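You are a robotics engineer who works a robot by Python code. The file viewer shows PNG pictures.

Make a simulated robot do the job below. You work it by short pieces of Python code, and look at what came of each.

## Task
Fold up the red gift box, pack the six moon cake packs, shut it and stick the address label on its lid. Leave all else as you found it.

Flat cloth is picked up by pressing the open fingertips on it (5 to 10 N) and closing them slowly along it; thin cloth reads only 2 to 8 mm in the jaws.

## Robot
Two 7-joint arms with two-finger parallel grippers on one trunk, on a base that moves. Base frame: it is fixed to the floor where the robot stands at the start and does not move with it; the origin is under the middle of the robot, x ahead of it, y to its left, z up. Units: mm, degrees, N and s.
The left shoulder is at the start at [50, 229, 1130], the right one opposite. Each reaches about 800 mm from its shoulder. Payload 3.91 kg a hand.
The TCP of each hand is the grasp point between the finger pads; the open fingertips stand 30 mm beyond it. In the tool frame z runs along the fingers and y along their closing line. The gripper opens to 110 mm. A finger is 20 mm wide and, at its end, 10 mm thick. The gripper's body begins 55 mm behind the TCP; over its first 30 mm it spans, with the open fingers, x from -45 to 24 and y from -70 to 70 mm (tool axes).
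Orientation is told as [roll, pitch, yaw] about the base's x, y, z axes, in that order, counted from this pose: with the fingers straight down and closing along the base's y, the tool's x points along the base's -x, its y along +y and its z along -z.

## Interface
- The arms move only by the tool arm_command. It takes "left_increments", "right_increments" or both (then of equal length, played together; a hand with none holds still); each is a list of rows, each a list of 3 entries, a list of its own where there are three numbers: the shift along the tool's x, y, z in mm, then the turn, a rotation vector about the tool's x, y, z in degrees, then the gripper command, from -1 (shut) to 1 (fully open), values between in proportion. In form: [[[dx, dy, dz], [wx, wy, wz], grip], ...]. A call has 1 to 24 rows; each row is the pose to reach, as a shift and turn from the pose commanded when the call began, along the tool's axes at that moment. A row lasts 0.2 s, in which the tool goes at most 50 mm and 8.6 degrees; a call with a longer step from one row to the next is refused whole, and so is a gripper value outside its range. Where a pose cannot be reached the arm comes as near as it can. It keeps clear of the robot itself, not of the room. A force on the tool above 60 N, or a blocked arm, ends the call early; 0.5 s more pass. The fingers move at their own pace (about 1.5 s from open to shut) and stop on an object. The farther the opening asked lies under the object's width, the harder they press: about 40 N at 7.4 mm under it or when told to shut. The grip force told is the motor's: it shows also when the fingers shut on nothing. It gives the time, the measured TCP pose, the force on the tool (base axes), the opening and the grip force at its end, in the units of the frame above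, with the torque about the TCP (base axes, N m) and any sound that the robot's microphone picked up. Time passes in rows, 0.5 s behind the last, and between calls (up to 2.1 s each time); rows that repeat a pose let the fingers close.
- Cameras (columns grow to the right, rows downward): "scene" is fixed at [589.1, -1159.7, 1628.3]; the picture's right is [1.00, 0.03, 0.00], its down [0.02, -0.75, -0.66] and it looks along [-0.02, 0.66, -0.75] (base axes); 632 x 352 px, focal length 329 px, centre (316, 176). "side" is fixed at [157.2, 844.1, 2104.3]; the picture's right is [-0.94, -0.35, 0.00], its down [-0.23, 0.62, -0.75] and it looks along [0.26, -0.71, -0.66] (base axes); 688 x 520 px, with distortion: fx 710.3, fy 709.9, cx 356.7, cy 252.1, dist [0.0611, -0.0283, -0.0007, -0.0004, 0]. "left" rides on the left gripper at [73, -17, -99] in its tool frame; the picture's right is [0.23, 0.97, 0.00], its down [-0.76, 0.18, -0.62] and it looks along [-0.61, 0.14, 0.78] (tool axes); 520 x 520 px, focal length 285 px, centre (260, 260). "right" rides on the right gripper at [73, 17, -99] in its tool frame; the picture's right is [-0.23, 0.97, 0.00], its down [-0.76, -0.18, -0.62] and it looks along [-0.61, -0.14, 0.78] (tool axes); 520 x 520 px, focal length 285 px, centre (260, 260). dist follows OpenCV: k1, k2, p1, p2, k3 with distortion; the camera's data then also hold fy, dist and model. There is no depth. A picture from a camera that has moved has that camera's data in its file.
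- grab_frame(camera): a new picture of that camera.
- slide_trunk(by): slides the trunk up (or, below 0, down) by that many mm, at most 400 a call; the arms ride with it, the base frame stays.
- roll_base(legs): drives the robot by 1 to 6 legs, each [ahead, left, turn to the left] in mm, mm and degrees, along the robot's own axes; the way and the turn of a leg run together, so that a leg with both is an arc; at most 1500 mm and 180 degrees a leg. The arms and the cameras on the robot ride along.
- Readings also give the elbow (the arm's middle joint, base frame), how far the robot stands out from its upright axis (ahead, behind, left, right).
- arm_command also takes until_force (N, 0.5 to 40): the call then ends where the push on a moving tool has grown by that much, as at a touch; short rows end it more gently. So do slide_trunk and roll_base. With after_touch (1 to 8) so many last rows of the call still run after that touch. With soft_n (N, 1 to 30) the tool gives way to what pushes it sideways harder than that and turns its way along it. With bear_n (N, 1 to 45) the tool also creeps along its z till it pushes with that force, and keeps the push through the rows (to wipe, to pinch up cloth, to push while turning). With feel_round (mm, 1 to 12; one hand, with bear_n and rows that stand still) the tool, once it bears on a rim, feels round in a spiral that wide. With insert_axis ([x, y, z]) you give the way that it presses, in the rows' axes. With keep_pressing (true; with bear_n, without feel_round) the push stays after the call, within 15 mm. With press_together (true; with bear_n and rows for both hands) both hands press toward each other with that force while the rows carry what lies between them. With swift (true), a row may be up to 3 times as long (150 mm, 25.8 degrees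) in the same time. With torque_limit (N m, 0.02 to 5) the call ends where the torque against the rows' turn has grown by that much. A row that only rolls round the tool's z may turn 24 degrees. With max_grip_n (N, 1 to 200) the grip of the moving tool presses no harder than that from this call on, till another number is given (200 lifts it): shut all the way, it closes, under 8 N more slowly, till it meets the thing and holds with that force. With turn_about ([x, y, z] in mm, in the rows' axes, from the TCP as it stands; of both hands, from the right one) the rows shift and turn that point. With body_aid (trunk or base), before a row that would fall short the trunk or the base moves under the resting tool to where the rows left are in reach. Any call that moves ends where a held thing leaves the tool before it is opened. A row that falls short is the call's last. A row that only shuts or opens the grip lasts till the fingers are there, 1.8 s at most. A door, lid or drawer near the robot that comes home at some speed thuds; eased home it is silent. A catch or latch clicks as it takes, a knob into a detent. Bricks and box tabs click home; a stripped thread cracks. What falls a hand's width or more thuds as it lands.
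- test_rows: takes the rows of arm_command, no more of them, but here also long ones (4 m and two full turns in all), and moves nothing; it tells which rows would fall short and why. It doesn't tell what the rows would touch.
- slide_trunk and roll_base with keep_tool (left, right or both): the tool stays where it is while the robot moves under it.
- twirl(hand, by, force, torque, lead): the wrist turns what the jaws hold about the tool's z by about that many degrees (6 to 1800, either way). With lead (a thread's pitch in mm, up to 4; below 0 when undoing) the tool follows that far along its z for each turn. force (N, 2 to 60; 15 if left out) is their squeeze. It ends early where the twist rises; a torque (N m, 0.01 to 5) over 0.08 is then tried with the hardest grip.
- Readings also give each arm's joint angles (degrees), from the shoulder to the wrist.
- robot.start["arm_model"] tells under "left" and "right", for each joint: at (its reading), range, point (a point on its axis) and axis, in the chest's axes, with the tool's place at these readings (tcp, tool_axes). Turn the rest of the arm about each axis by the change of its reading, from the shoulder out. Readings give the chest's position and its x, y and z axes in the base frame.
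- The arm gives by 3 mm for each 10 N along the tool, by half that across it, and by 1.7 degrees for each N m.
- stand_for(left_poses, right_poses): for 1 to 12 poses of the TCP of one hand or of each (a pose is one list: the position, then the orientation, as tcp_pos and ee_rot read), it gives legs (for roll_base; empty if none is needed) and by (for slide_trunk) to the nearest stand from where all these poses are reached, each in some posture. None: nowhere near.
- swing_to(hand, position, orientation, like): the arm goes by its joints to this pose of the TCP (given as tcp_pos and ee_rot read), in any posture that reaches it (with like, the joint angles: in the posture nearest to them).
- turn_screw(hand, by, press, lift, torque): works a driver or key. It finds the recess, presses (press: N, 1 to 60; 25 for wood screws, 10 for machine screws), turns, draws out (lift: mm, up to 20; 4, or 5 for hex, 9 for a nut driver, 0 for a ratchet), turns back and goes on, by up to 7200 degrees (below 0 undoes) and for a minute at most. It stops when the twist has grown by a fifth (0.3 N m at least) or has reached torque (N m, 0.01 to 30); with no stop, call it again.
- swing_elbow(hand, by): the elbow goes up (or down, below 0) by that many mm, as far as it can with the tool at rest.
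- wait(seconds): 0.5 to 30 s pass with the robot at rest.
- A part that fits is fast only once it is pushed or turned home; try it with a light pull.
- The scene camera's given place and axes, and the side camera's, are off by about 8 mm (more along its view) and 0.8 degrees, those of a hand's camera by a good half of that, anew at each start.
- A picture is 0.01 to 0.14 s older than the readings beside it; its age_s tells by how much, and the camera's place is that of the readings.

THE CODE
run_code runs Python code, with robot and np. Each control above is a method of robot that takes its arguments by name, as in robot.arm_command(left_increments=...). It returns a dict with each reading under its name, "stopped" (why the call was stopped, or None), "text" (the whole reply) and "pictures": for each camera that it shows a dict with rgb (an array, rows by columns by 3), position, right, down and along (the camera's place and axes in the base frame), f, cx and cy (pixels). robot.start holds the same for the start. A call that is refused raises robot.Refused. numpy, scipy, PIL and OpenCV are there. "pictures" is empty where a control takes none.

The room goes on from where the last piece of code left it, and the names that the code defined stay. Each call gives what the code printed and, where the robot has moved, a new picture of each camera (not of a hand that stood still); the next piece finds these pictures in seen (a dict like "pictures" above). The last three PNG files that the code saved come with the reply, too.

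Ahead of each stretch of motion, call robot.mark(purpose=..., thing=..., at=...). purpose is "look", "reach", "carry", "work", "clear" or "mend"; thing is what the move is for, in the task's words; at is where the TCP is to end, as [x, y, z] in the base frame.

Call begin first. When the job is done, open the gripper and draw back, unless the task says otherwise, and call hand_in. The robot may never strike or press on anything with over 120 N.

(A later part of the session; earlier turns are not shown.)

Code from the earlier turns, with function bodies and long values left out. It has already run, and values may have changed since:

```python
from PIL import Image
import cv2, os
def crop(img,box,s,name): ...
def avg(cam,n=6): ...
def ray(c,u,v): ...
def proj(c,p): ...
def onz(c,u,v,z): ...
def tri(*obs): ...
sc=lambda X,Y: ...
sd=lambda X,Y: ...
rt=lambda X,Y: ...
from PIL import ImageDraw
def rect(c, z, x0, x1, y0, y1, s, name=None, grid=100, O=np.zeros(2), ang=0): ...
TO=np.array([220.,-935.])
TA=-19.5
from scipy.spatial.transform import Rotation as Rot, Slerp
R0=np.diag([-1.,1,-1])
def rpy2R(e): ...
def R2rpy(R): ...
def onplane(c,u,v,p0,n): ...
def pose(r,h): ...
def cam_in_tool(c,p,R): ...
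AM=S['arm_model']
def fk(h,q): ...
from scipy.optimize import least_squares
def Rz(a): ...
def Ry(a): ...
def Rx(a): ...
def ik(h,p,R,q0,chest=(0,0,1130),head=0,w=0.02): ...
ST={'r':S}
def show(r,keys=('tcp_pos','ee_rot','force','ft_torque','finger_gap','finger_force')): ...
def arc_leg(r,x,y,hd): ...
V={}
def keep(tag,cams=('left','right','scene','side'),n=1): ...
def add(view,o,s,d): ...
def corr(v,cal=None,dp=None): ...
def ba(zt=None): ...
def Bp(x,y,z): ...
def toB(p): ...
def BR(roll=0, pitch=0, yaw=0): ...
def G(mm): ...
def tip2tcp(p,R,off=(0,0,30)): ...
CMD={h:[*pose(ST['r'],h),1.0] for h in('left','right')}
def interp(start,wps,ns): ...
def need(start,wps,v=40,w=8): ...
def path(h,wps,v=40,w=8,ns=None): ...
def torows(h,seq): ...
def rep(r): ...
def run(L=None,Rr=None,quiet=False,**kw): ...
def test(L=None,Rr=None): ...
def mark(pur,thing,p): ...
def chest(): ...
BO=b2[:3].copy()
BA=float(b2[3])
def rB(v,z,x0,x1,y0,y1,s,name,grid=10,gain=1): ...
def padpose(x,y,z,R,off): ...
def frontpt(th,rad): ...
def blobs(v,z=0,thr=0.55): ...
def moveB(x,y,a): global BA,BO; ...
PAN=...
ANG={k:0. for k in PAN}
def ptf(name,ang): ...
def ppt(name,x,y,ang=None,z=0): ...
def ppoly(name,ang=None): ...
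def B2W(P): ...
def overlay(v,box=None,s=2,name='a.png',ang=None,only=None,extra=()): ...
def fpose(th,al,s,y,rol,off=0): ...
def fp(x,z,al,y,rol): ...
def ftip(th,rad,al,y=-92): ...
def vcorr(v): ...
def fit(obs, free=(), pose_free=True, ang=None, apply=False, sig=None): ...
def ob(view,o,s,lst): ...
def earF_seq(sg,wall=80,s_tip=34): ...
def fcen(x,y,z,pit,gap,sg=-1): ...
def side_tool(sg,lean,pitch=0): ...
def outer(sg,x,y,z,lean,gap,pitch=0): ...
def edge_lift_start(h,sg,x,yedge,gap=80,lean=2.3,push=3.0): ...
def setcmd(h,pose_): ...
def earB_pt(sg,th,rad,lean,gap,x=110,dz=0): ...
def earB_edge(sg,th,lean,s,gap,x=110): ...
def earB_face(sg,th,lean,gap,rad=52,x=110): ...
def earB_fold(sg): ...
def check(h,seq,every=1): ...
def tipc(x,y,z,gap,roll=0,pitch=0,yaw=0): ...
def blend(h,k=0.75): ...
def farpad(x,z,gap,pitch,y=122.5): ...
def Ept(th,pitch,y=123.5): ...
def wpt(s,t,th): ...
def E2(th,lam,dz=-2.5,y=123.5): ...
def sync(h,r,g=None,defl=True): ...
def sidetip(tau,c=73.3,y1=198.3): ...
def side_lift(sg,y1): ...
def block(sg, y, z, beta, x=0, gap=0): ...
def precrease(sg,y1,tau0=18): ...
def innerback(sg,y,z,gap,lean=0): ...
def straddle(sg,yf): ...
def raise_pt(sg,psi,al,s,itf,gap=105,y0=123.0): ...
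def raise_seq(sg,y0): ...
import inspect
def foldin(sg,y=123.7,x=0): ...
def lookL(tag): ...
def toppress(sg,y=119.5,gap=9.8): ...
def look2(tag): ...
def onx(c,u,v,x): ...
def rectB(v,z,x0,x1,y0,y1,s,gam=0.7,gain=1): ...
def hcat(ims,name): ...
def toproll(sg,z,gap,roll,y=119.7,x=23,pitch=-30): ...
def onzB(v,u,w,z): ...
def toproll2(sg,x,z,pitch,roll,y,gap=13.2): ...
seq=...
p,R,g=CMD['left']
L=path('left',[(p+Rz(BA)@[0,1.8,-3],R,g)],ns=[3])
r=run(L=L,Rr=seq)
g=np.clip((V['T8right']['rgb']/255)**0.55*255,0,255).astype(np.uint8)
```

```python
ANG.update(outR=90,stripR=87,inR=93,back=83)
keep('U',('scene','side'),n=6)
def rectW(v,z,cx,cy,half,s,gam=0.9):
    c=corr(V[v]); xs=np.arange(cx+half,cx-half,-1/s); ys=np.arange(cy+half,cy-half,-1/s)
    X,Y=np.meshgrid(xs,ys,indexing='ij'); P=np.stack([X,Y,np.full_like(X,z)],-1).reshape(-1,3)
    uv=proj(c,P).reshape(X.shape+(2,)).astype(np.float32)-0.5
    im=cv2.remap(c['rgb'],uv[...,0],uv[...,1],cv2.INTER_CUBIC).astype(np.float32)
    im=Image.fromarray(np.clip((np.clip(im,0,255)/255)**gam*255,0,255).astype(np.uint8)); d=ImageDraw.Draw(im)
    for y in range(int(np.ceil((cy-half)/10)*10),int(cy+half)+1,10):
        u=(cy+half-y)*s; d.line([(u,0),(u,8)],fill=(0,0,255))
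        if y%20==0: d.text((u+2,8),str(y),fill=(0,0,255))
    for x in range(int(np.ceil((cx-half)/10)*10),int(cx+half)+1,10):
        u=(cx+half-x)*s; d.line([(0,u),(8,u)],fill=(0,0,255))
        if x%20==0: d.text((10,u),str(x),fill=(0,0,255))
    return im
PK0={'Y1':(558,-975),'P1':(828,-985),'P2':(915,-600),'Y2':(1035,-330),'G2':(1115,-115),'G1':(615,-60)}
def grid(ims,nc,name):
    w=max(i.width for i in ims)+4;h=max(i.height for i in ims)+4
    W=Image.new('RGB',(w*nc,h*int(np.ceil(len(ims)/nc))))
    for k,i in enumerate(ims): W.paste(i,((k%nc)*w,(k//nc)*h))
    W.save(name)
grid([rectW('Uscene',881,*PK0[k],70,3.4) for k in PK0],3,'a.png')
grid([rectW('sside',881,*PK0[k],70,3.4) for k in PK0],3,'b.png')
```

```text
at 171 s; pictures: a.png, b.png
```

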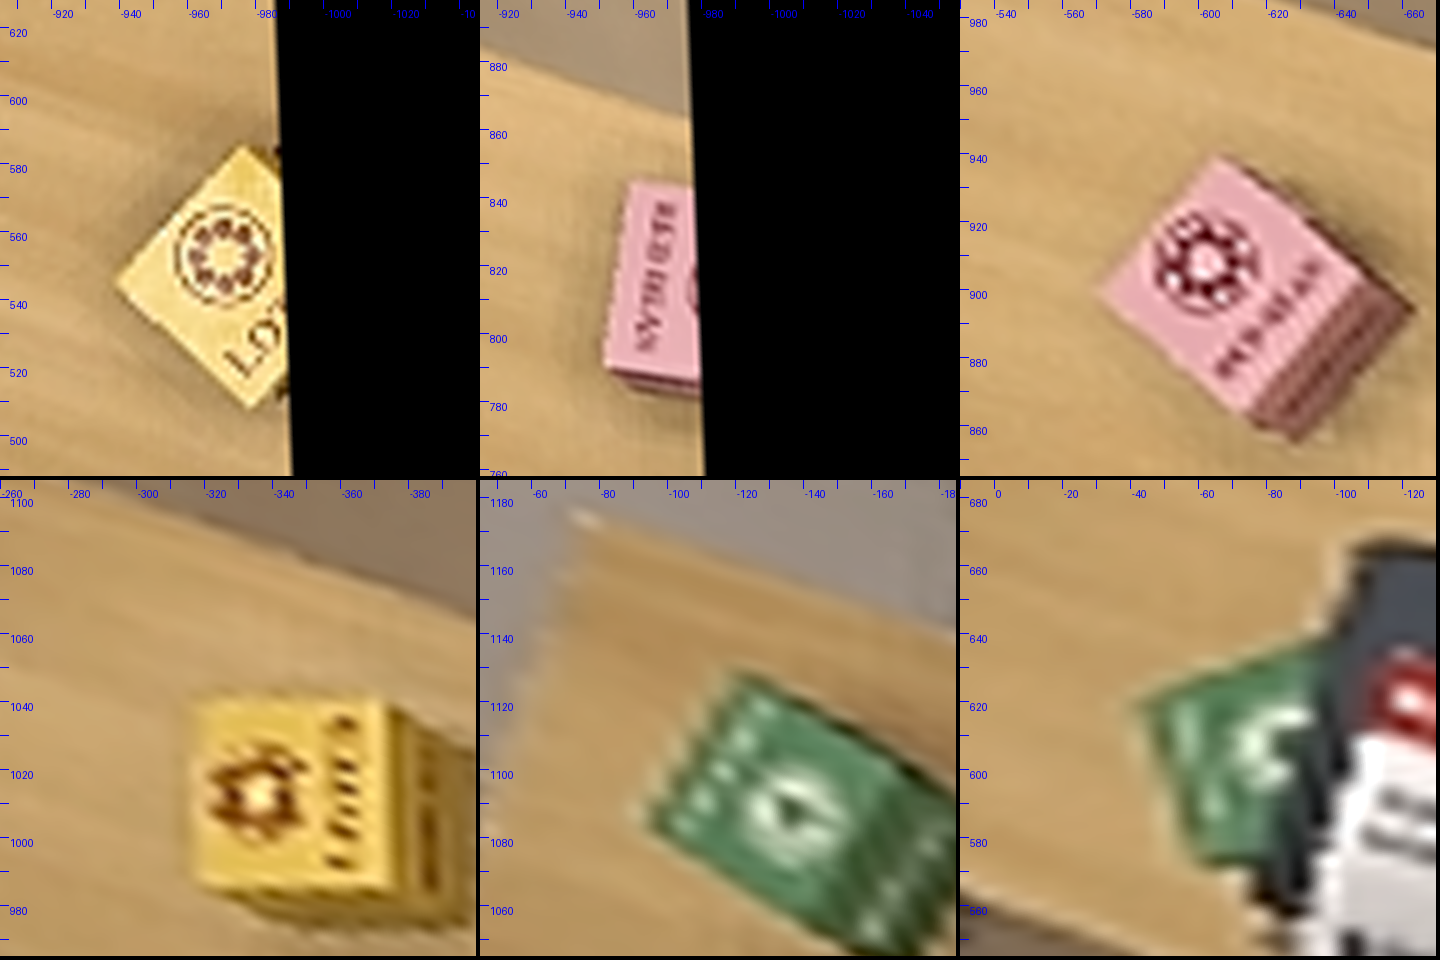

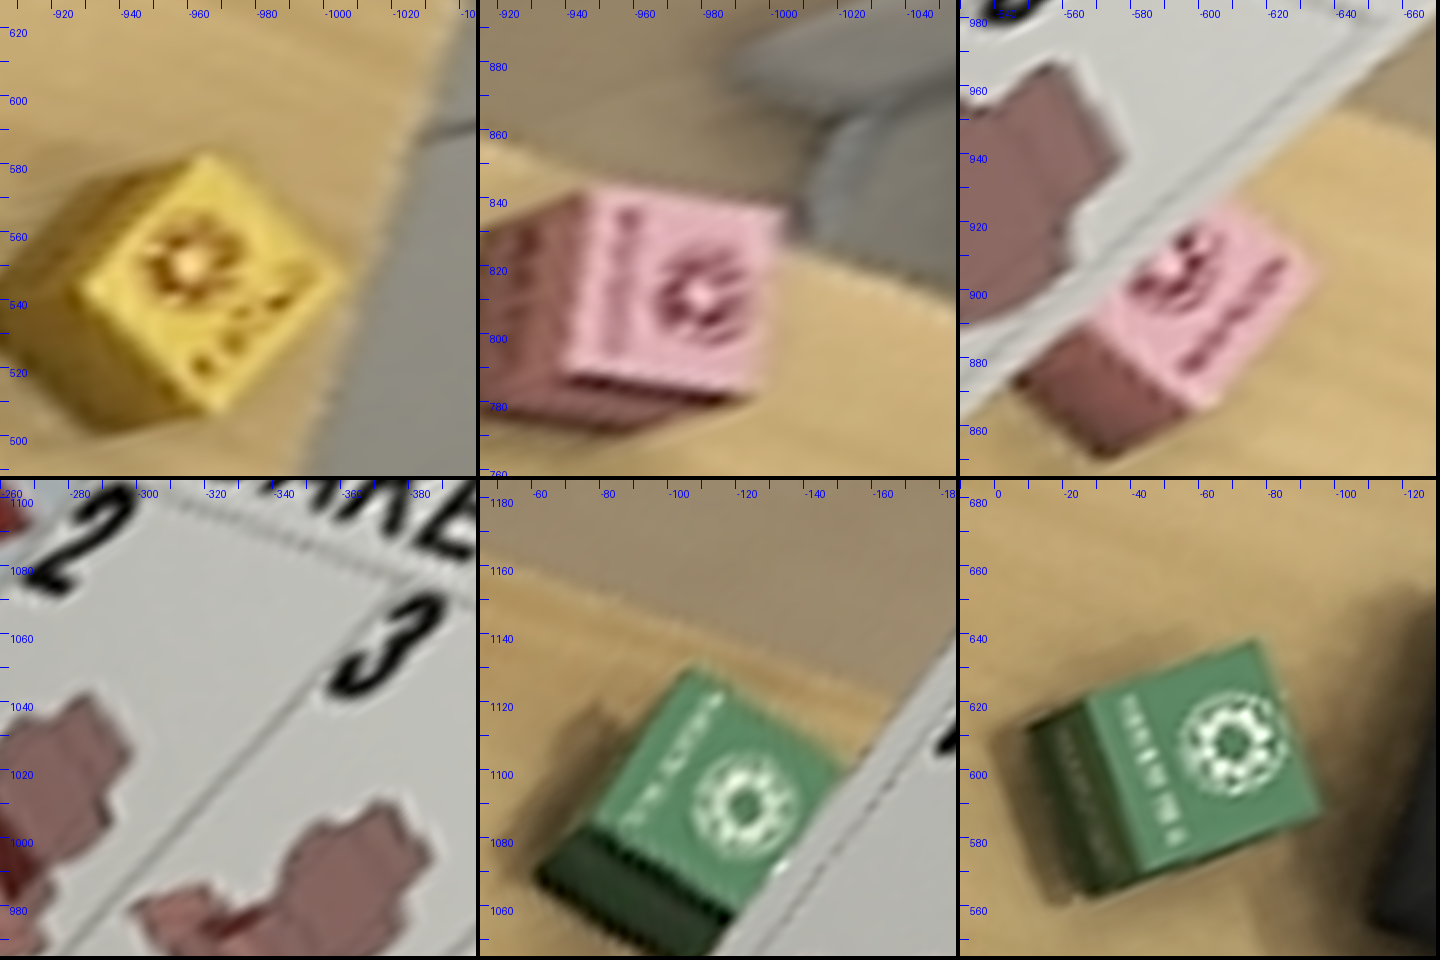

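```python
names=list(PK0)
def tilepix(v,k,X,Y):
    i=names.index(k); X-=(i%3)*480; Y-=(i//3)*480; cx,cy=PK0[k]
    return proj(corr(V[v]),np.array([[cx+70-Y/3.4,cy+70-X/3.4,881.]]))[0]
OB={'Uscene':{'Y1':[(243,145),(113,284),(250,410)],'P1':[(629,179),(602,367)],'P2':[(1217,152),(1094,290),(1246,422),(1370,280)],'Y2':[(190,692),(386,692),(392,886),(195,886)],'G2':[(731,668),(637,818)],'G1':[(1135,705),(1197,872)]},
'sside':{'Y1':[(207,150),(76,286),(215,417),(347,280)],'P1':[(587,187),(790,210),(760,400),(560,370)],'P2':[(1320,272),(1205,410)],'G2':[(693,662),(592,820),(738,912)],'G1':[(1085,694),(1259,638),(1324,815),(1148,872)]}}
init={'Y1':(546,-975,45),'P1':(812,-981,-8),'P2':(900,-605,-41),'Y2':(1016,-340,0),'G2':(1093,-120,-31),'G1':(604,-65,19)}
def corners(c,a,z):
    return np.array([[c[0],c[1],z]])+(np.array([[1,1,0],[1,-1,0],[-1,-1,0],[-1,1,0]])*a/2)@Rz(c[2]).T
def f(x):
    res=[]
    for v in OB:
        c=corr(V[v])
        for k,pts in OB[v].items():
            i=names.index(k); uv=proj(c,corners(x[2+3*i:5+3*i],x[0],x[1]))
            for X,Y in pts:
                q=tilepix(v,k,X,Y); d=uv-q; res+=list(d[np.argmin((d**2).sum(1))])
    return np.array(res)
s=least_squares(f,np.r_[55,875,np.ravel([init[k] for k in names])],loss='soft_l1')
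print(s.x[:2].round(1),np.abs(s.fun).max().round(2),s.fun.std().round(2))
PK={k:s.x[2+3*i:5+3*i] for i,k in enumerate(names)}
for k in PK: print(k,PK[k].round(1),'B',toB([*PK[k][:2],875]).round(0))
print(ST['r']['chest position'],ST['r']['robot x, y, heading'],ST['r']['stands out'])
print(TO,TA)
```

```text
[ 55.6 875. ] 1.55 0.37
Y1 [ 546.1 -975.9   46.7] B [ 169. -293.   22.]
P1 [ 815.4 -980.7   -8.6] B [ 423. -203.   22.]
P2 [ 904.3 -604.9  -40.4] B [375. 180.  22.]
Y2 [ 1.0175e+03 -3.3910e+02  7.0000e-01] B [389. 468.  22.]
G2 [1097.7 -119.5  -33.5] B [387. 702.  22.]
G1 [606.1 -66.3  19.2] B [-92. 581.  22.]
[105.1, -466.5, 1232.3] [105.1, -467.7, -25.2] [462.0, 295.0, 459.0, 462.0]
[ 220. -935.] -19.5
at 171 s; pictures: none, as the robot has not moved
```

```python
np.set_printoptions(suppress=True)
def toT(p): p=np.array(p,float); q=p.copy(); q[...,:2]=(p[...,:2]-TO)@Rz(TA)[:2,:2]; return q
def fromT(p): p=np.array(p,float); q=p.copy(); q[...,:2]=p[...,:2]@Rz(TA)[:2,:2].T+TO; return q
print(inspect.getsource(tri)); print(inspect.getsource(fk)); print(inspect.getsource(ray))
for h in ('left',):
    print({k:np.round(v,1).tolist() for k,v in AM[h].items()})
crop(V['Uside']['rgb'],(100,150,400,400),4.5,'a.png')
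crop(V['Uscene']['rgb'],(290,15,490,175),6.5,'b.png')
crop(V['Uside']['rgb'],(420,230,660,520),4,'c.png')
```

```text
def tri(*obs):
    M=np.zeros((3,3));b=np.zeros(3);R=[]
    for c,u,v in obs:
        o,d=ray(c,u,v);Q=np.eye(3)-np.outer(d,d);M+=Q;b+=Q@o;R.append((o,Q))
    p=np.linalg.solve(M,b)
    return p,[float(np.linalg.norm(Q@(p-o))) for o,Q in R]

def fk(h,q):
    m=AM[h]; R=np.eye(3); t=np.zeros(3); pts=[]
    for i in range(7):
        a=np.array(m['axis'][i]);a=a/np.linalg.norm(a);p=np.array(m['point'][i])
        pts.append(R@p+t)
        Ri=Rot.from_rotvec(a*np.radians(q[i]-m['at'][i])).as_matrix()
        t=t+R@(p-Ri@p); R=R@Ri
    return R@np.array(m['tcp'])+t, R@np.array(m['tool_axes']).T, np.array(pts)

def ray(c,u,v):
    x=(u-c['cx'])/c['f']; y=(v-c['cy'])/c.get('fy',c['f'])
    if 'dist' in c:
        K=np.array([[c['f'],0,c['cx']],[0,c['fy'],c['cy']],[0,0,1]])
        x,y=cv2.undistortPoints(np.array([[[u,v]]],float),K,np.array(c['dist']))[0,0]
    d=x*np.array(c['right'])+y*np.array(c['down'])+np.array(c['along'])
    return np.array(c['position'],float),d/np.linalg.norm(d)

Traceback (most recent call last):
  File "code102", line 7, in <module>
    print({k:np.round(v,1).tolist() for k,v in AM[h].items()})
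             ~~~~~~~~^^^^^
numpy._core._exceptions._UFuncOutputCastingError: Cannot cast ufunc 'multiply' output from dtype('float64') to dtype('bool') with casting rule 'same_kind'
at 171 s; pictures: none, as the robot has not moved
```

```python
print(AM['left'])
crop(V['Uside']['rgb'],(100,150,400,400),4.5,'a.png')
crop(V['Uscene']['rgb'],(290,15,490,175),6.5,'b.png')
crop(V['Uside']['rgb'],(420,230,660,520),4,'c.png')
```

```text
{'at': [103.64, 0.09, -74.53, 78.21, -79.25, 107.59, -98.34], 'range': [[-66.0, 170.0], [-23.0, 147.0], [-147.0, 147.0], [2.0, 144.0], [-164.0, 164.0], [-115.0, 115.0], [-172.0, 172.0]], 'point': [[50.0, 164.6, 0.0], [50.0, 229.0, 0.0], [140.4, 229.1, 21.9], [350.0, 210.2, 78.3], [382.6, 123.6, 110.9], [410.8, -68.8, 172.5], [410.8, -68.8, 117.5]], 'axis': [[0.0, -1.0, 0.0], [-0.2358, 0.0, 0.9718], [-0.9718, -0.0015, -0.2358], [0.2277, -0.2667, -0.9365], [-0.1384, 0.9431, -0.3022], [0.9894, 0.1451, 0.0], [0.0, 0.0, 1.0]], 'slides': [False, False, False, False, False, False, False], 'tcp': [410.8, -68.8, -17.5], 'tool_axes': [[-1.0, -0.0002, 0.0], [-0.0002, 1.0, 0.0], [0.0, 0.0, -1.0]]}
at 171 s; pictures: a.png, b.png, c.png
```

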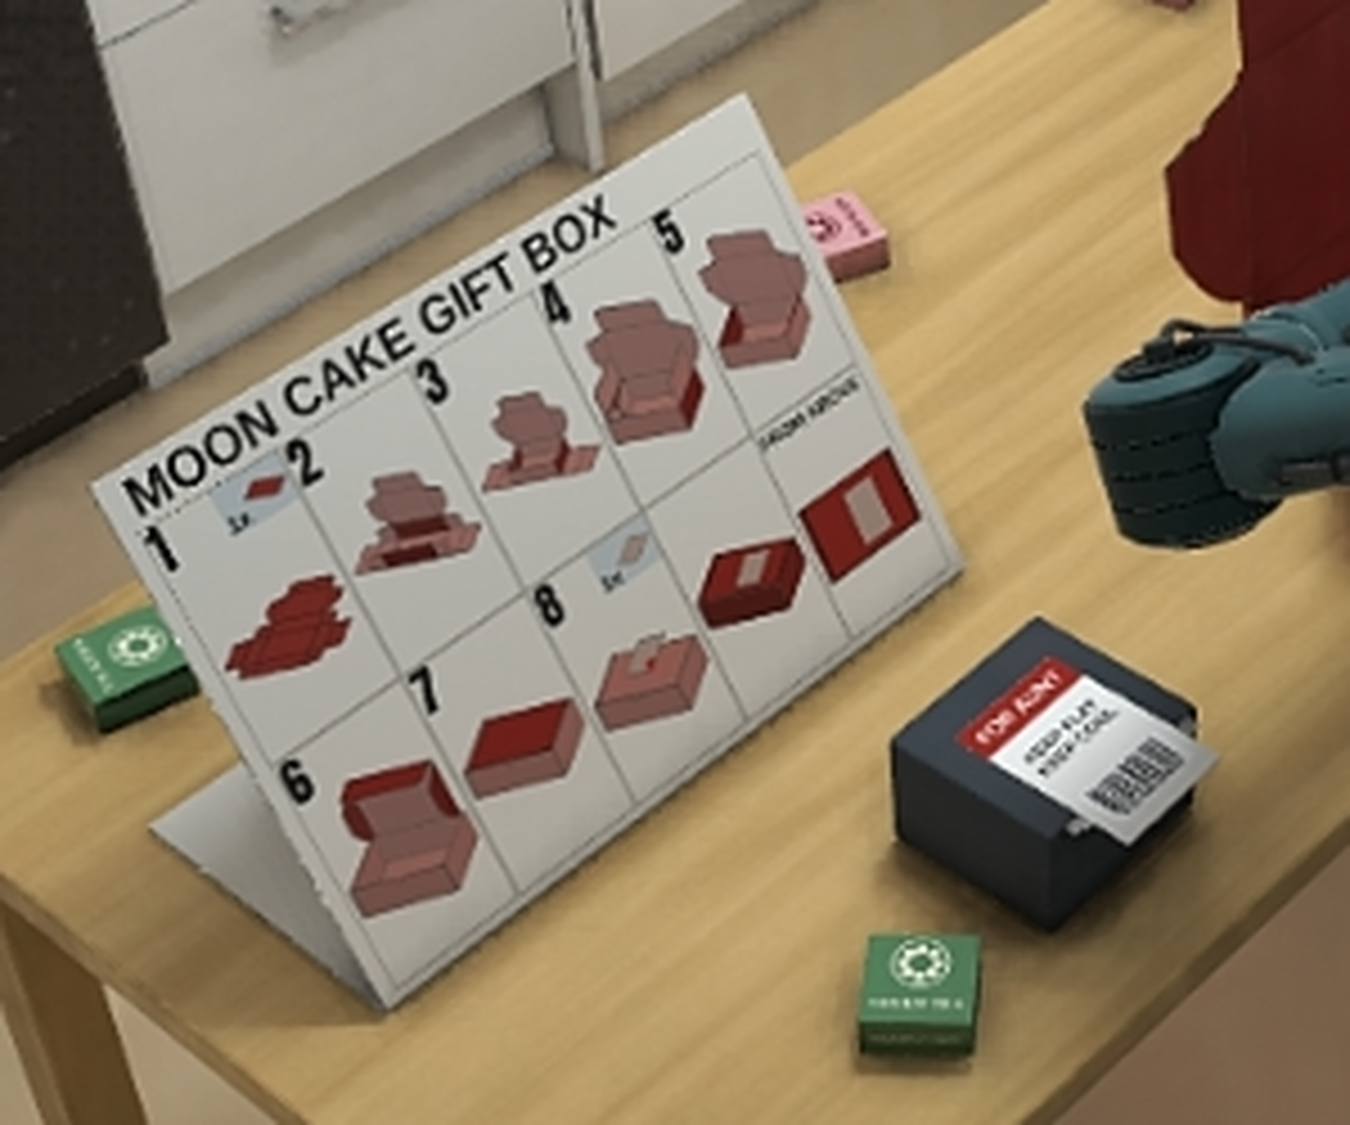

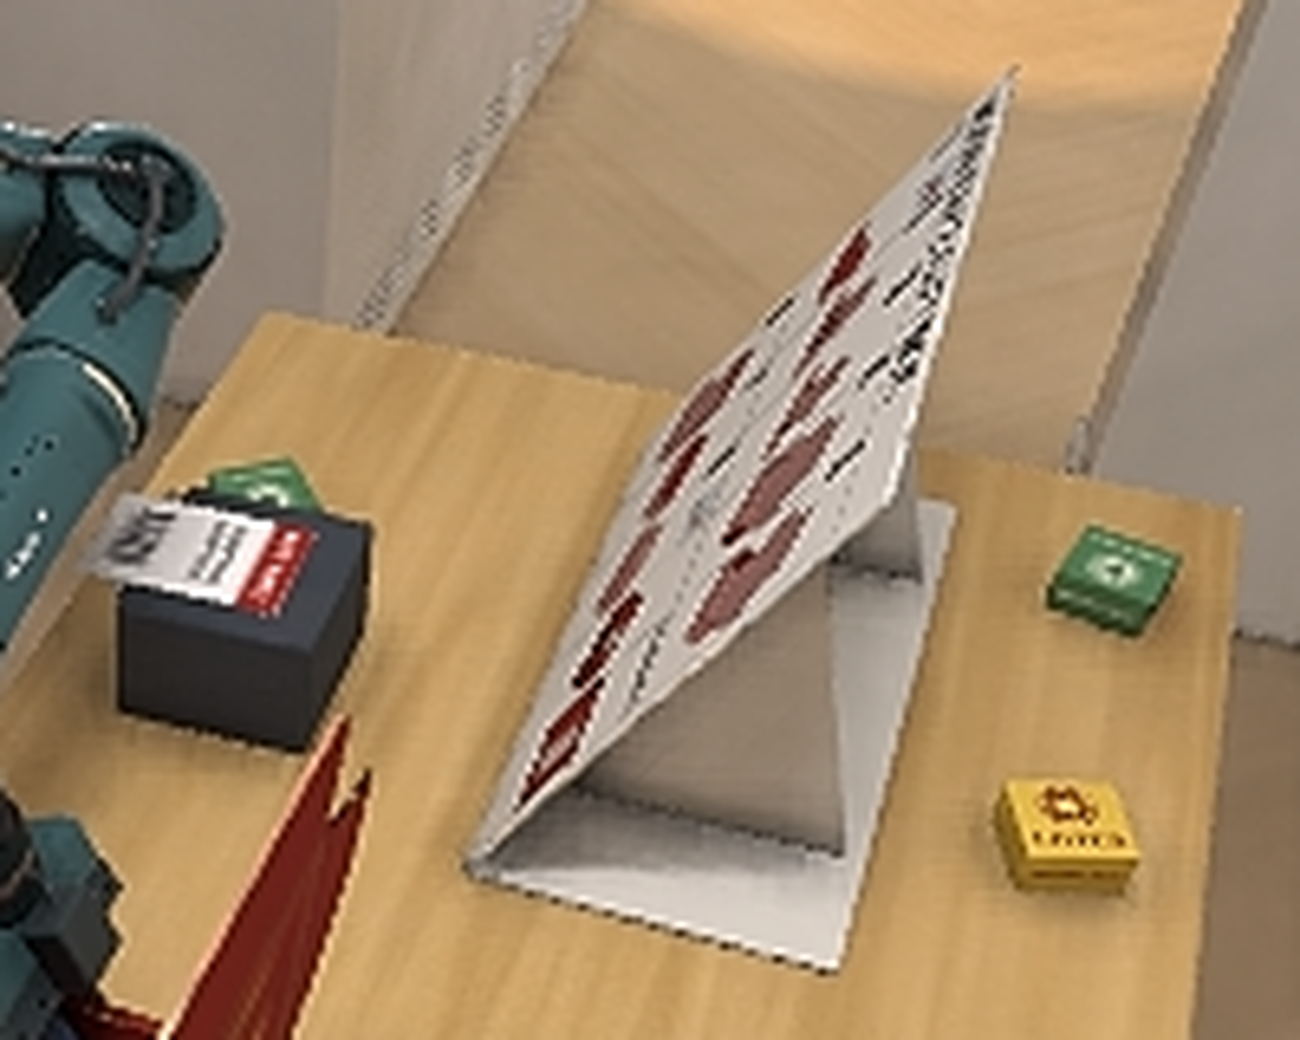

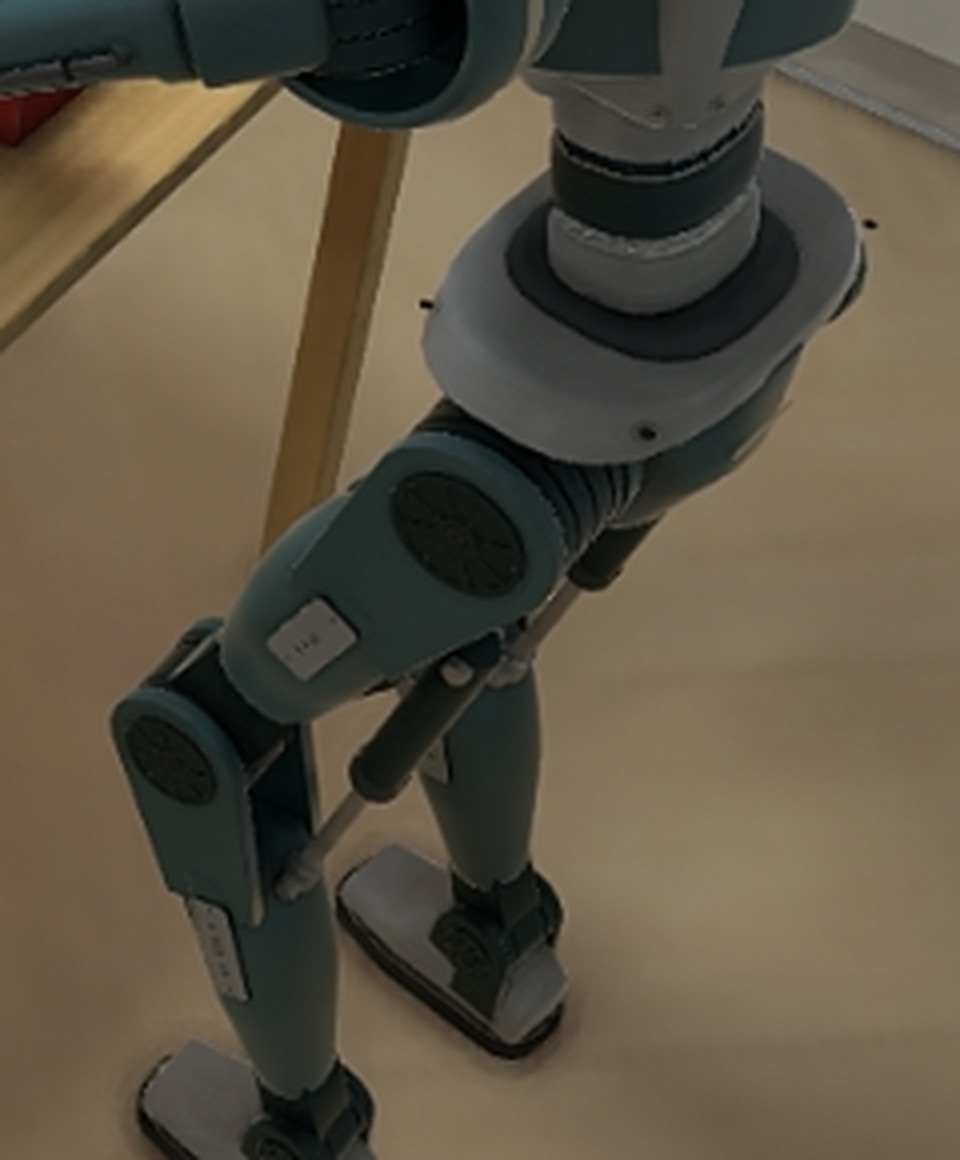

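```python
cs,cc=corr(V['Uside']),corr(V['Uscene'])
S=lambda X,Y:(cs,100+X/4.5,150+Y/4.5); C=lambda X,Y:(cc,290+X/6.5,15+Y/6.5)
PT={}
for nm,a,b in [('cardTL',S(90,484),C(1017,65)),('cardTR',S(745,93),C(885,505)),('cardBR',S(968,575),C(465,875)),('baseBL',S(148,828),C(958,507)),
 ('labFarL',S(957,740),C(320,532)),('labFarR',S(1050,657),C(278,618)),('labNearL',S(1130,848),C(122,493)),('labNearR',S(1222,757),C(65,572)),
 ('dispTopFarL',S(890,742),C(372,524)),('dispTopFarR',S(1037,615),C(313,657)),('dispTopNearR',S(1198,708),C(116,617)),('dispTopNearL',S(1060,838),C(187,490))]:
    p,e=tri(a,b); PT[nm]=p; print(nm,p.round(0),'T',toT(p).round(0),np.round(e,1))
def onzW(c,u,v,z): o,d=ray(c,u,v); return o+d*(z-o[2])/d[2]
PT['cardBL']=onzW(*S(388,1012),851); PT['baseBR']=onzW(*C(836,973),851)
for k in('cardBL','baseBR'): print(k,toT(PT[k]).round(0))
bx,by,bh=ST['r']['robot x, y, heading']; Rb=Rz(bh)
def leg(X,Y,yy):
    o,d=ray(cs,420+X/4,230+Y/4); o=Rb.T@(o-[bx,by,0]); d=Rb.T@d
    return (o+d*(yy-o[1])/d[1]).round(0)
for nm,X,Y in [('hipdisc',458,535),('kneedisc',170,758),('thigh a',400,445),('thigh b',300,530),('thigh c',235,610),('knee front',112,715),('plate front',425,340),('foot tip',140,1090)]:
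    print(nm,leg(X,Y,130),leg(X,Y,170),leg(X,Y,210))
print('robot T',toT([bx,by,0]).round(0),'box T',toT(BO).round(0))
for k in PK: print(k,toT([*PK[k][:2],0]).round(0),round(PK[k][2]-TA,1))
```

```text
cardTL [ 990.  -20. 1114.] T [ 421. 1119. 1114.] [1.2 1.2]
cardTR [ 850. -415. 1112.] T [ 420.  701. 1112.] [1.2 1.2]
cardBR [ 710. -364.  849.] T [271. 701. 849.] [0.6 0.6]
baseBL [1029.  -34.  851.] T [ 462. 1120.  851.] [1. 1.]
labFarL [ 633. -178.  924.] T [137. 852. 924.] [0.4 0.4]
labFarR [ 612. -251.  922.] T [141. 775. 922.] [0.3 0.3]
labNearL [ 525. -142.  922.] T [ 23. 849. 922.] [0.7 0.7]
labNearR [ 501. -216.  923.] T [ 24. 772. 923.] [3.2 3.2]
dispTopFarL [ 664. -166.  922.] T [161. 873. 922.] [1.2 1.2]
dispTopFarR [ 630. -280.  920.] T [168. 755. 920.] [0.8 0.8]
dispTopNearR [ 527. -248.  918.] T [ 60. 750. 918.] [1.1 1.1]
dispTopNearL [ 560. -137.  921.] T [ 54. 866. 921.] [0.1 0.1]
cardBL [ 274. 1119.  851.]
baseBR [461. 701. 851.]
hipdisc [-30. 130. 787.] [-48. 170. 836.] [-66. 210. 884.]
kneedisc [137. 130. 395.] [113. 170. 459.] [ 88. 210. 522.]
thigh a [ 19. 130. 826.] [ -1. 170. 874.] [-21. 210. 921.]
thigh b [ 72. 130. 702.] [ 50. 170. 754.] [ 29. 210. 807.]
thigh c [107. 130. 590.] [ 84. 170. 646.] [ 61. 210. 702.]
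knee front [191. 130. 393.] [164. 170. 457.] [138. 210. 520.]
plate front [ 19. 130. 917.] [ -1. 170. 961.] [ -21.  210. 1005.]
foot tip [112. 130. -26.] [ 89. 170.  53.] [ 66. 210. 132.]
robot T [-264.  402.    0.] box T [157. 366. 853.]
Y1 [321.  70.   0.] 66.2
P1 [576. 156.   0.] 10.9
P2 [535. 540.   0.] -20.9
Y2 [553. 828.   0.] 20.2
G2 [ 555. 1062.    0.] -14.0
G1 [ 74. 948.   0.] 38.7
at 171 s; pictures: none, as the robot has not moved
```

```python
from scipy.spatial import cKDTree
from scipy.interpolate import CubicSpline, PchipInterpolator
from matplotlib.path import Path as _P
```

```text
Traceback (most recent call last):
  File "code105", line 4, in <module>
    from matplotlib.path import Path as _P
ModuleNotFoundError: No module named 'matplotlib'
at 171 s; pictures: none, as the robot has not moved
```

```python
from scipy.spatial import cKDTree
from scipy.interpolate import CubicSpline, PchipInterpolator
def quadpts(a,b,c,d,st=8):
    a,b,c,d=map(lambda q:np.array(q,float),(a,b,c,d))
    n=int(max(np.linalg.norm(b-a),np.linalg.norm(c-d))/st)+2; m=int(max(np.linalg.norm(d-a),np.linalg.norm(c-b))/st)+2
    u,v=np.meshgrid(np.linspace(0,1,n),np.linspace(0,1,m)); u=u.ravel()[:,None];v=v.ravel()[:,None]
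    return (1-u)*(1-v)*a+u*(1-v)*b+u*v*c+(1-u)*v*d
def boxpts(x0,x1,y0,y1,z0,z1,st=8):
    return np.vstack([quadpts((x0,y0,z1),(x1,y0,z1),(x1,y1,z1),(x0,y1,z1),st)]+[quadpts((*a,z0),(*b,z0),(*b,z1),(*a,z1),st) for a,b in [((x0,y0),(x1,y0)),((x1,y0),(x1,y1)),((x1,y1),(x0,y1)),((x0,y1),(x0,y0))]])
def polypts(name,ang=None,st=5):
    P=np.array(PAN[name][2],np.float32); lo,hi=P.min(0),P.max(0)
    g=[(x,y) for x in np.arange(lo[0],hi[0]+.1,st) for y in np.arange(lo[1],hi[1]+.1,st) if cv2.pointPolygonTest(P,(float(x),float(y)),False)>=0]
    for a,b in zip(P,np.roll(P,-1,0)): g+=[tuple(a+(b-a)*t) for t in np.linspace(0,1,int(np.linalg.norm(b-a)/3)+2)]
    R,t=ptf(name,ANG if ang is None else ang); g=np.array(g,float)
    return np.c_[g,np.full(len(g),-1.1)]@R.T+t
OBS={}
OBS['card']=cKDTree(fromT(np.vstack([quadpts((272,701,851),(272,1120,851),(421,1120,1114),(421,701,1114)),quadpts((462,701,855),(462,1120,855),(421,1120,1114),(421,701,1114)),quadpts((272,701,851),(462,701,851),(421,701,1114),(421,701,1114)),quadpts((272,1120,851),(462,1120,851),(421,1120,1114),(421,1120,1114))])))
OBS['disp']=cKDTree(fromT(np.vstack([boxpts(54,168,750,873,851,922,5),quadpts((23,772,923),(23,850,923),(60,850,923),(60,772,923),5)])))
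def setbox():
    OBS['lid']=cKDTree(BO+np.vstack([polypts(k) for k in('lid','tuck','dustL','dustR')])@Rz(BA).T)
    OBS['walls']=cKDTree(BO+np.vstack([polypts(k,st=3) for k in('front','back','outL','outR','inL','inR','stripL','stripR')])@Rz(BA).T)
setbox()
def handpts(h,gap):
    sg=-1 if h=='left' else 1
    P=[boxpts(-24,24,-70,70,-115,-72,10),boxpts(-20,20,-66,66,-72,-55,8),boxpts(-62,-24,-32,32,-128,-72,10),quadpts((-24,-70,-115),(24,-70,-115),(24,70,-115),(-24,70,-115),12),boxpts(62,100,sg*17-19,sg*17+19,-128,-90,9),quadpts((40,0,-125),(40,sg*15,-125),(80,sg*25,-122),(80,sg*8,-122),8)]
    for s_ in(1,-1):
        a,b=sorted([s_*gap/2,s_*(gap/2+10)]); P.append(boxpts(-10,10,a,b,8,30,5))
        a,b=sorted([s_*gap/2,s_*(gap/2+15)]); P.append(boxpts(-10,10,a,b,-48,8,6))
        a,b=sorted([s_*gap/2,s_*(gap/2+20)]); P.append(boxpts(-12,12,a,b,-55,-48,7))
    return np.vstack(P)
_HP={}
def armsph(h,q,ch):
    _,_,pts=fk(h,q); pts=pts@Rz(ch['head']).T+np.array(ch['chest'])
    t,R,_=fk(h,q); t=Rz(ch['head'])@t+ch['chest']; R=Rz(ch['head'])@R
    S=[(pts[1]+(pts[3]-pts[1])*u,62) for u in np.linspace(0,1,7)]+[(pts[3],75)]+[(pts[3]+(pts[5]-pts[3])*u,50) for u in np.linspace(0,1,8)]+[(pts[5],60)]+[(t+R@[0,0,z],45) for z in(-160,-135)]
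    return np.array([s[0] for s in S]),np.array([s[1] for s in S])
def clear(h,seq,ch=None,q=None,every=1,obs=None,hold=None,verbose=True):
    ch=ch or chest(); q=ST['r'][h+'_joint angles'] if q is None else q; best={}; emax=0; out=[]
    for i,(p,R,g) in enumerate(seq):
        q,e,el=ik(h,p,R,q,**ch); emax=max(emax,e); gap=round((g+1)*55)
        if (h,gap) not in _HP: _HP[h,gap]=handpts(h,gap)
        H=_HP[h,gap]@R.T+p; C_,r_=armsph(h,q,ch); d={}
        for k in (obs or OBS):
            d[k]=OBS[k].query(H)[0].min(); d[k+'_arm']=(OBS[k].query(C_)[0]-r_).min()
        d['table']=H[:,2].min()-851; d['table_arm']=(C_[:,2]-r_).min()-851
        for k,v in d.items():
            if k not in best or v<best[k][0]: best[k]=(round(float(v)),i)
        out.append(q)
        if verbose and (i%every==0 or e>0.5 or i==len(seq)-1): print(i,toB(p+R[:,2]*30).round(0),gap,q,e,{k:round(float(v)) for k,v in d.items() if v<25})
    if verbose: print(h,'min',{k:v for k,v in best.items() if v[0]<70},'ikerr',emax)
    return best,emax,out
def spline(h,wps,v=42,w=7.5,gs=13,ease=True,start=None):
    W=[start or CMD[h]]+list(wps); P=np.array([a[0] for a in W]); Gs=np.array([a[2] for a in W]); R0_=W[0][1]
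    rv=np.array([Rot.from_matrix(R0_.T@a[1]).as_rotvec() for a in W])
    dt=[max(np.linalg.norm(P[i+1]-P[i])/v,np.degrees(Rot.from_matrix(W[i][1].T@W[i+1][1]).magnitude())/w,abs(Gs[i+1]-Gs[i])*55/gs,0.3) for i in range(len(W)-1)]
    T=np.r_[0,np.cumsum(dt)]; f=PchipInterpolator(T,np.c_[P,rv,Gs])
    tt=np.linspace(0,T[-1],600); X=f(tt); RR=Rot.from_rotvec(X[:,3:6])
    ds=np.maximum.reduce([np.linalg.norm(np.diff(X[:,:3],axis=0),axis=1)/v,np.degrees((RR[:-1].inv()*RR[1:]).magnitude())/w,np.abs(np.diff(X[:,6]))*55/gs,np.full(599,1e-6)])
    Sg=np.r_[0,np.cumsum(ds)]; tot=Sg[-1]
    n=int(np.ceil(tot+(0.9 if ease else 0))); steps=np.ones(n)
    if ease and n>2: steps[0]=0.6; steps[-1]=0.5
    u=np.cumsum(steps)/steps.sum()*tot; X=f(np.interp(u,Sg,tt))
    return [(x[:3],R0_@Rot.from_rotvec(x[3:6]).as_matrix(),float(np.clip(x[6],-1,1))) for x in X]
def gW(x,y,z,yaw,pitch,gap):   # pad point (10 mm behind the tips) in base frame; pitch>0: wrist back
    R=Rz(yaw)@Ry(-pitch)@R0; return (np.array([x,y,z],float)-R@[0,0,20],R,G(gap))
def gB(x,y,z,yaw,pitch,gap): return gW(*Bp(x,y,z),BA+yaw,pitch,gap)
for h in('left','right'): print(h,toB(CMD[h][0]).round(1),toB(pose(ST['r'],h)[0]).round(1))
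relL=[tipc(14,120.5,14,24,pitch=-27),tipc(8,120.5,50,30,pitch=-22),tipc(2,122,88,40,pitch=-17)]
relR=[tipc(20,-120.5,16,24,pitch=-29),tipc(12,-120.5,52,30,pitch=-23),tipc(6,-122,88,40,pitch=-17)]
x,y,a=PK['G1']; toG1=[gB(-10,190,118,5,15,52),gB(-55,400,128,22,15,66),gW(x-8,y-22,965,a-3,15,72),gW(x,y,925,a,15,72)]
x,y,a=PK['Y1']; a-=90; toY1=[gB(10,-190,112,-4,15,52),gB(50,-268,105,-12,15,64),gB(135,-292,92,-20,15,72),gW(x,y,925,a,15,72)]
sL=spline('left',relL+toG1); sR=spline('right',relR+toY1)
print(len(sL),len(sR))
clear('left',sL+[gW(*PK['G1'][:2],867,PK['G1'][2],15,72)],every=3); _=clear('right',sR+[gW(x,y,867,a,15,72)],every=3)
```

```text
left [  2.2 120.7  23.6] [  0.  119.4  33.6]
right [   8. -126.   23.] [   6.8 -120.9   36.8]
16 11
0 [ 15. 121.   6.] 21 [ 64.  38. -97. 118.  32. -81.  93.] 0.0 {'walls': 1, 'table': 3}
3 [ -2. 150. 102.] 47 [ 74.  46. -86. 125.  61. -89.  85.] 0.0 {'walls': 25}
6 [-23. 269. 114.] 59 [ 73.  70. -84. 133.  65. -84.  80.] 0.0 {}
9 [-50. 388. 118.] 65 [ 73.  93. -84. 133.  69. -75.  69.] 0.0 {}
12 [-79. 507. 112.] 71 [ 72. 109. -87. 124.  74. -66.  56.] 0.0 {}
15 [-90. 582.  62.] 72 [ 70. 109. -96. 111.  74. -55.  54.] 0.0 {}
16 [-90. 582.   4.] 72 [  67.  103. -103.  106.   69.  -45.   59.] 0.0 {'disp': 12, 'table': 4}
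left min {'disp': (12, 16), 'disp_arm': (65, 16), 'walls': (1, 0), 'walls_arm': (36, 0), 'table': (3, 0)} ikerr 0
0 [  21. -122.    7.] 21 [ 61.  39. -93. 115.  31. -75.  80.] 0.0 {'walls': 1, 'table': 4}
3 [   5. -150.   99.] 47 [ 72.  44. -83. 118.  61. -86.  70.] 0.0 {'walls': 21}
6 [  48. -261.   96.] 63 [ 72.  55. -81. 108.  66. -80.  60.] 0.0 {}
9 [ 155. -294.   74.] 72 [ 74.  40. -81.  75.  67. -76.  53.] 0.0 {}
11 [ 171. -294.    4.] 72 [ 69.  34. -83.  63.  64. -68.  51.] 0.0 {'table': 4}
right min {'lid': (33, 8), 'lid_arm': (42, 11), 'walls': (1, 0), 'walls_arm': (31, 0), 'table': (4, 11)} ikerr 0
at 171 s; pictures: none, as the robot has not moved
```

```python
sR=spline('right',relR+toY1,v=30)
print(len(sL),len(sR),[toB(p+R[:,2]*30).round(0).tolist() for p,R,g in sL[:4]],[toB(p+R[:,2]*30).round(0).tolist() for p,R,g in sR[:5]])
mark('reach','moon cake packs: the near green one and the near yellow one',sL[-1][0])
r=run(L=sL,Rr=sR)
keep('V',n=2)
grid([rectW('Vleft',875,*PK['G1'][:2],60,5),rectW('Vright',875,*PK['Y1'][:2],60,5)],2,'a.png')
overlay('Vscene',(215,115,365,285),6,'b.png')
```

```text
16 14 [[15.0, 121.0, 6.0], [9.0, 120.0, 43.0], [3.0, 121.0, 82.0], [-2.0, 150.0, 102.0]] [[21.0, -122.0, 9.0], [16.0, -120.0, 37.0], [10.0, -121.0, 66.0], [5.0, -126.0, 92.0], [6.0, -155.0, 99.0]]
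t 175.8 stopped: None
  L tcpB [-99.5 575.6  93.7] tipB [-93.6 580.6  64.7] rpyB [  0.2 -14.9  39.6] F [ 0.5 -0.5 -0.9] T [-0.04  0.03 -0.02] gap 71.2 0.0 err [-3.4 -1.7  2.4] q [68, 110, -94, 112, 74, -55, 54]
  R tcpB [ 165.5 -290.8   92. ] tipB [ 172.7 -293.9   63. ] rpyB [ -0.1 -15.1 -22.8] F [ 0.4 -0.3 -0.2] T [0.03 0.   0.02] gap 72.5 0.0 err [ 1.4 -0.   0.7] q [74, 37, -81, 70, 66, -75, 53]
  >> left joints allow a turn about the tool's z of: [230.0, -120.0] | right joints allow a turn about the tool's z of: [120.0, -230.0]
at 176 s; pictures: scene, right, left, side, a.png, b.png
```

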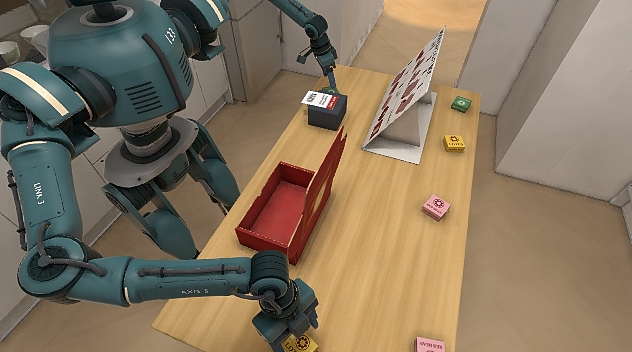

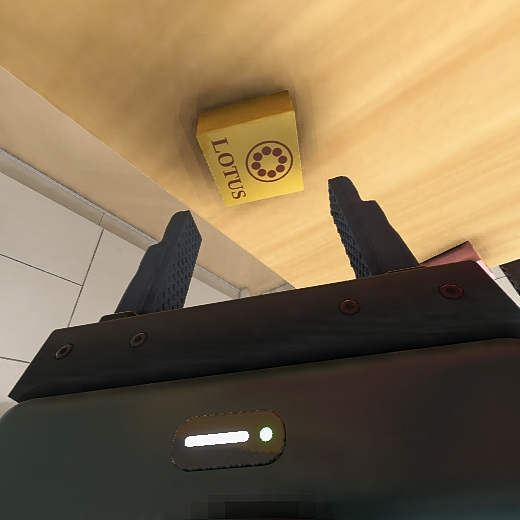

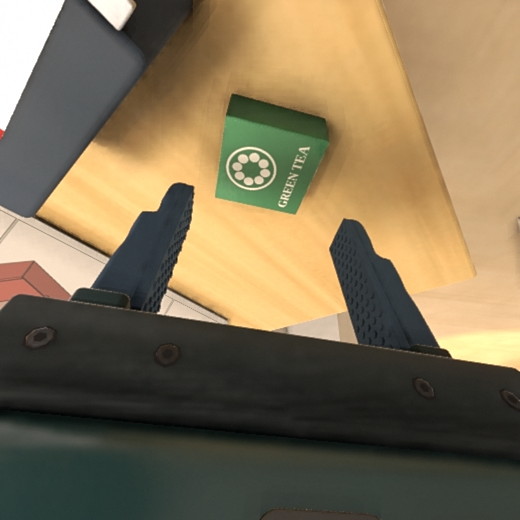

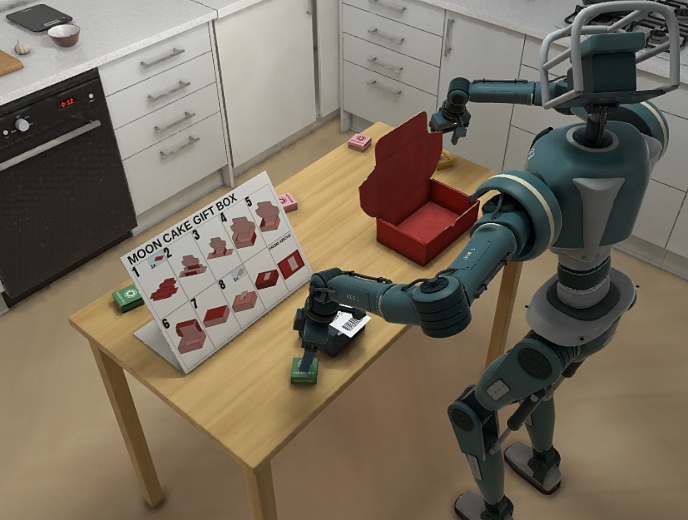

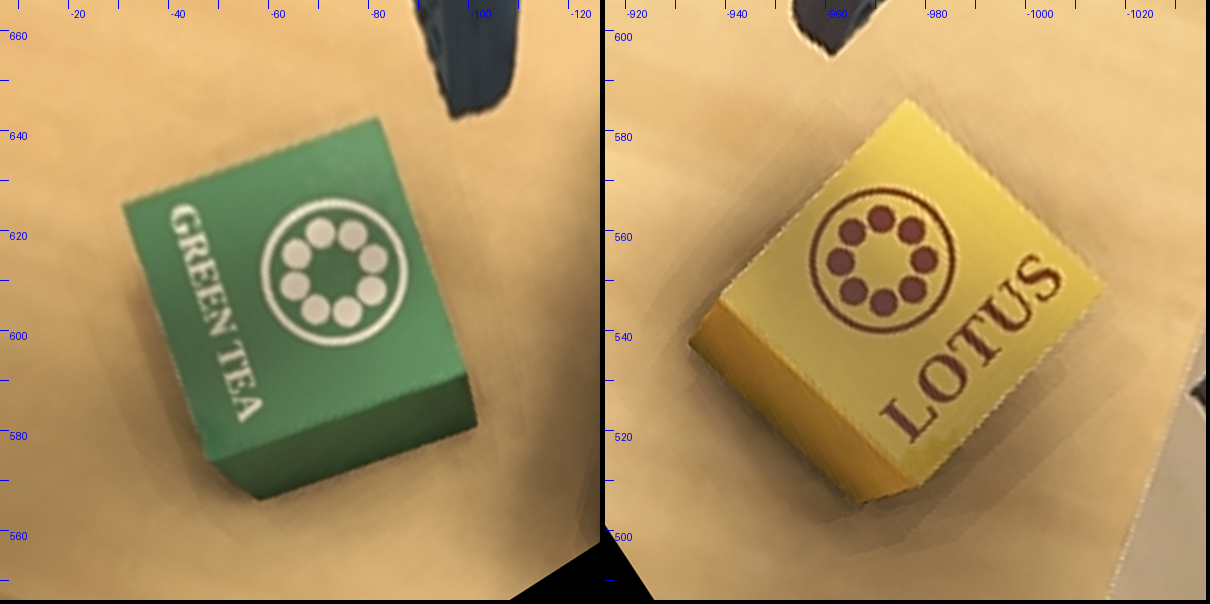

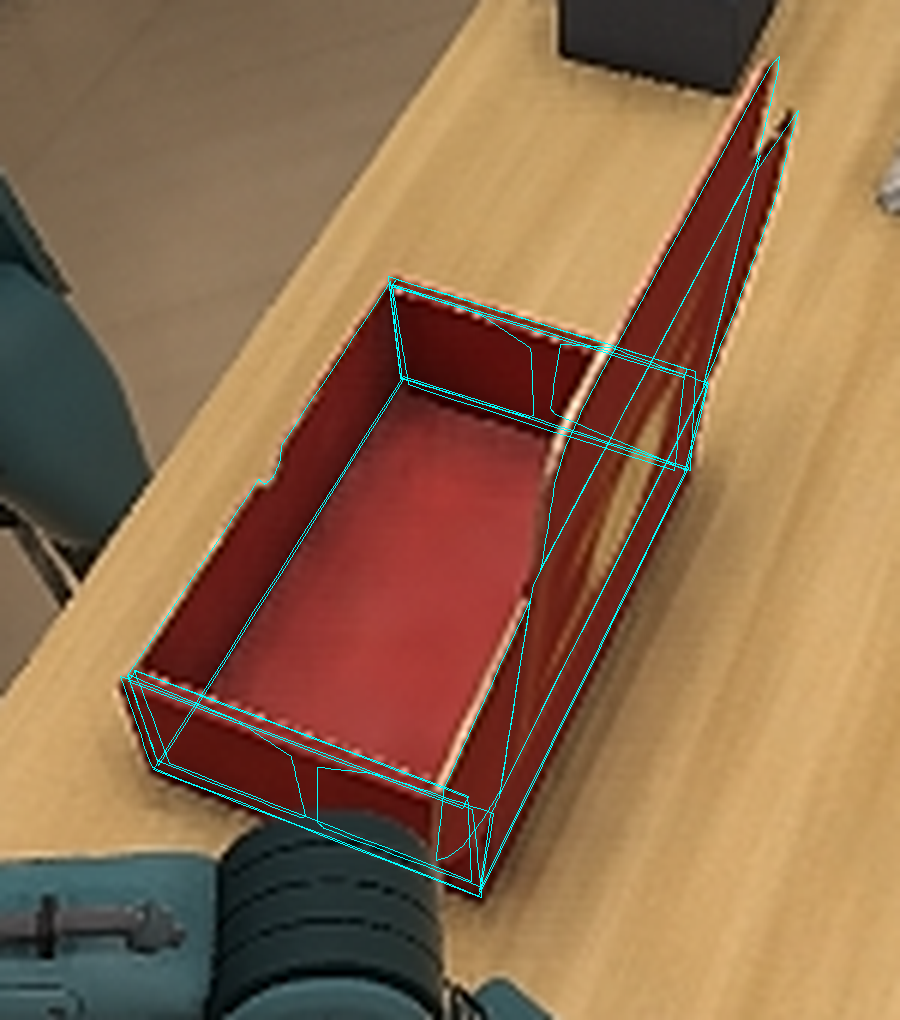

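```python
blend('left',0.8); blend('right',0.6)
PK['G1']=np.array([606.7,-65.9,18.8]); PK['Y1']=np.array([546.4,-976.3,46.6])
def descend(h,x,y,yaw,pitch,z=867.5,gc=51):
    z0=(CMD[h][0]+CMD[h][1]@[0,0,20])[2]
    return [gW(x,y,z+(z0-z)*u,yaw,pitch,g) for u,g in[(0.7,71),(0.35,70),(0.1,68),(0,64),(0,56),(0,gc),(0,gc)]]
sL=descend('left',*PK['G1'],15); sR=descend('right',*PK['Y1'][:2],PK['Y1'][2]-90,15)
mark('reach','moon cake packs: the near green one and the near yellow one',sL[-1][0])
r=run(L=sL,Rr=sR)
```

```text
t 177.8 stopped: None
  L tcpB [-95.5 579.3  34.2] tipB [-89.5 584.2   5.2] rpyB [  0.1 -15.1  39. ] F [-0.3  0.9  0.1] T [-0.01  0.01 -0.05] gap 55.3 21.9 err [0.2 1.3 0.4] q [66, 103, -102, 106, 69, -45, 58]
  R tcpB [ 162.8 -291.2   33.9] tipB [ 170.  -294.3    4.9] rpyB [  0.  -15.1 -23.3] F [-0.3 -0.5 -0.8] T [-0.01  0.01  0.  ] gap 55.1 22.8 err [-1.7 -0.2  0.1] q [68, 35, -82, 65, 64, -69, 53]
  >> left joints allow a turn about the tool's z of: [230.0, -110.0] | right joints allow a turn about the tool's z of: [180.0, -230.0]
at 178 s; pictures: scene, right, left, side
```

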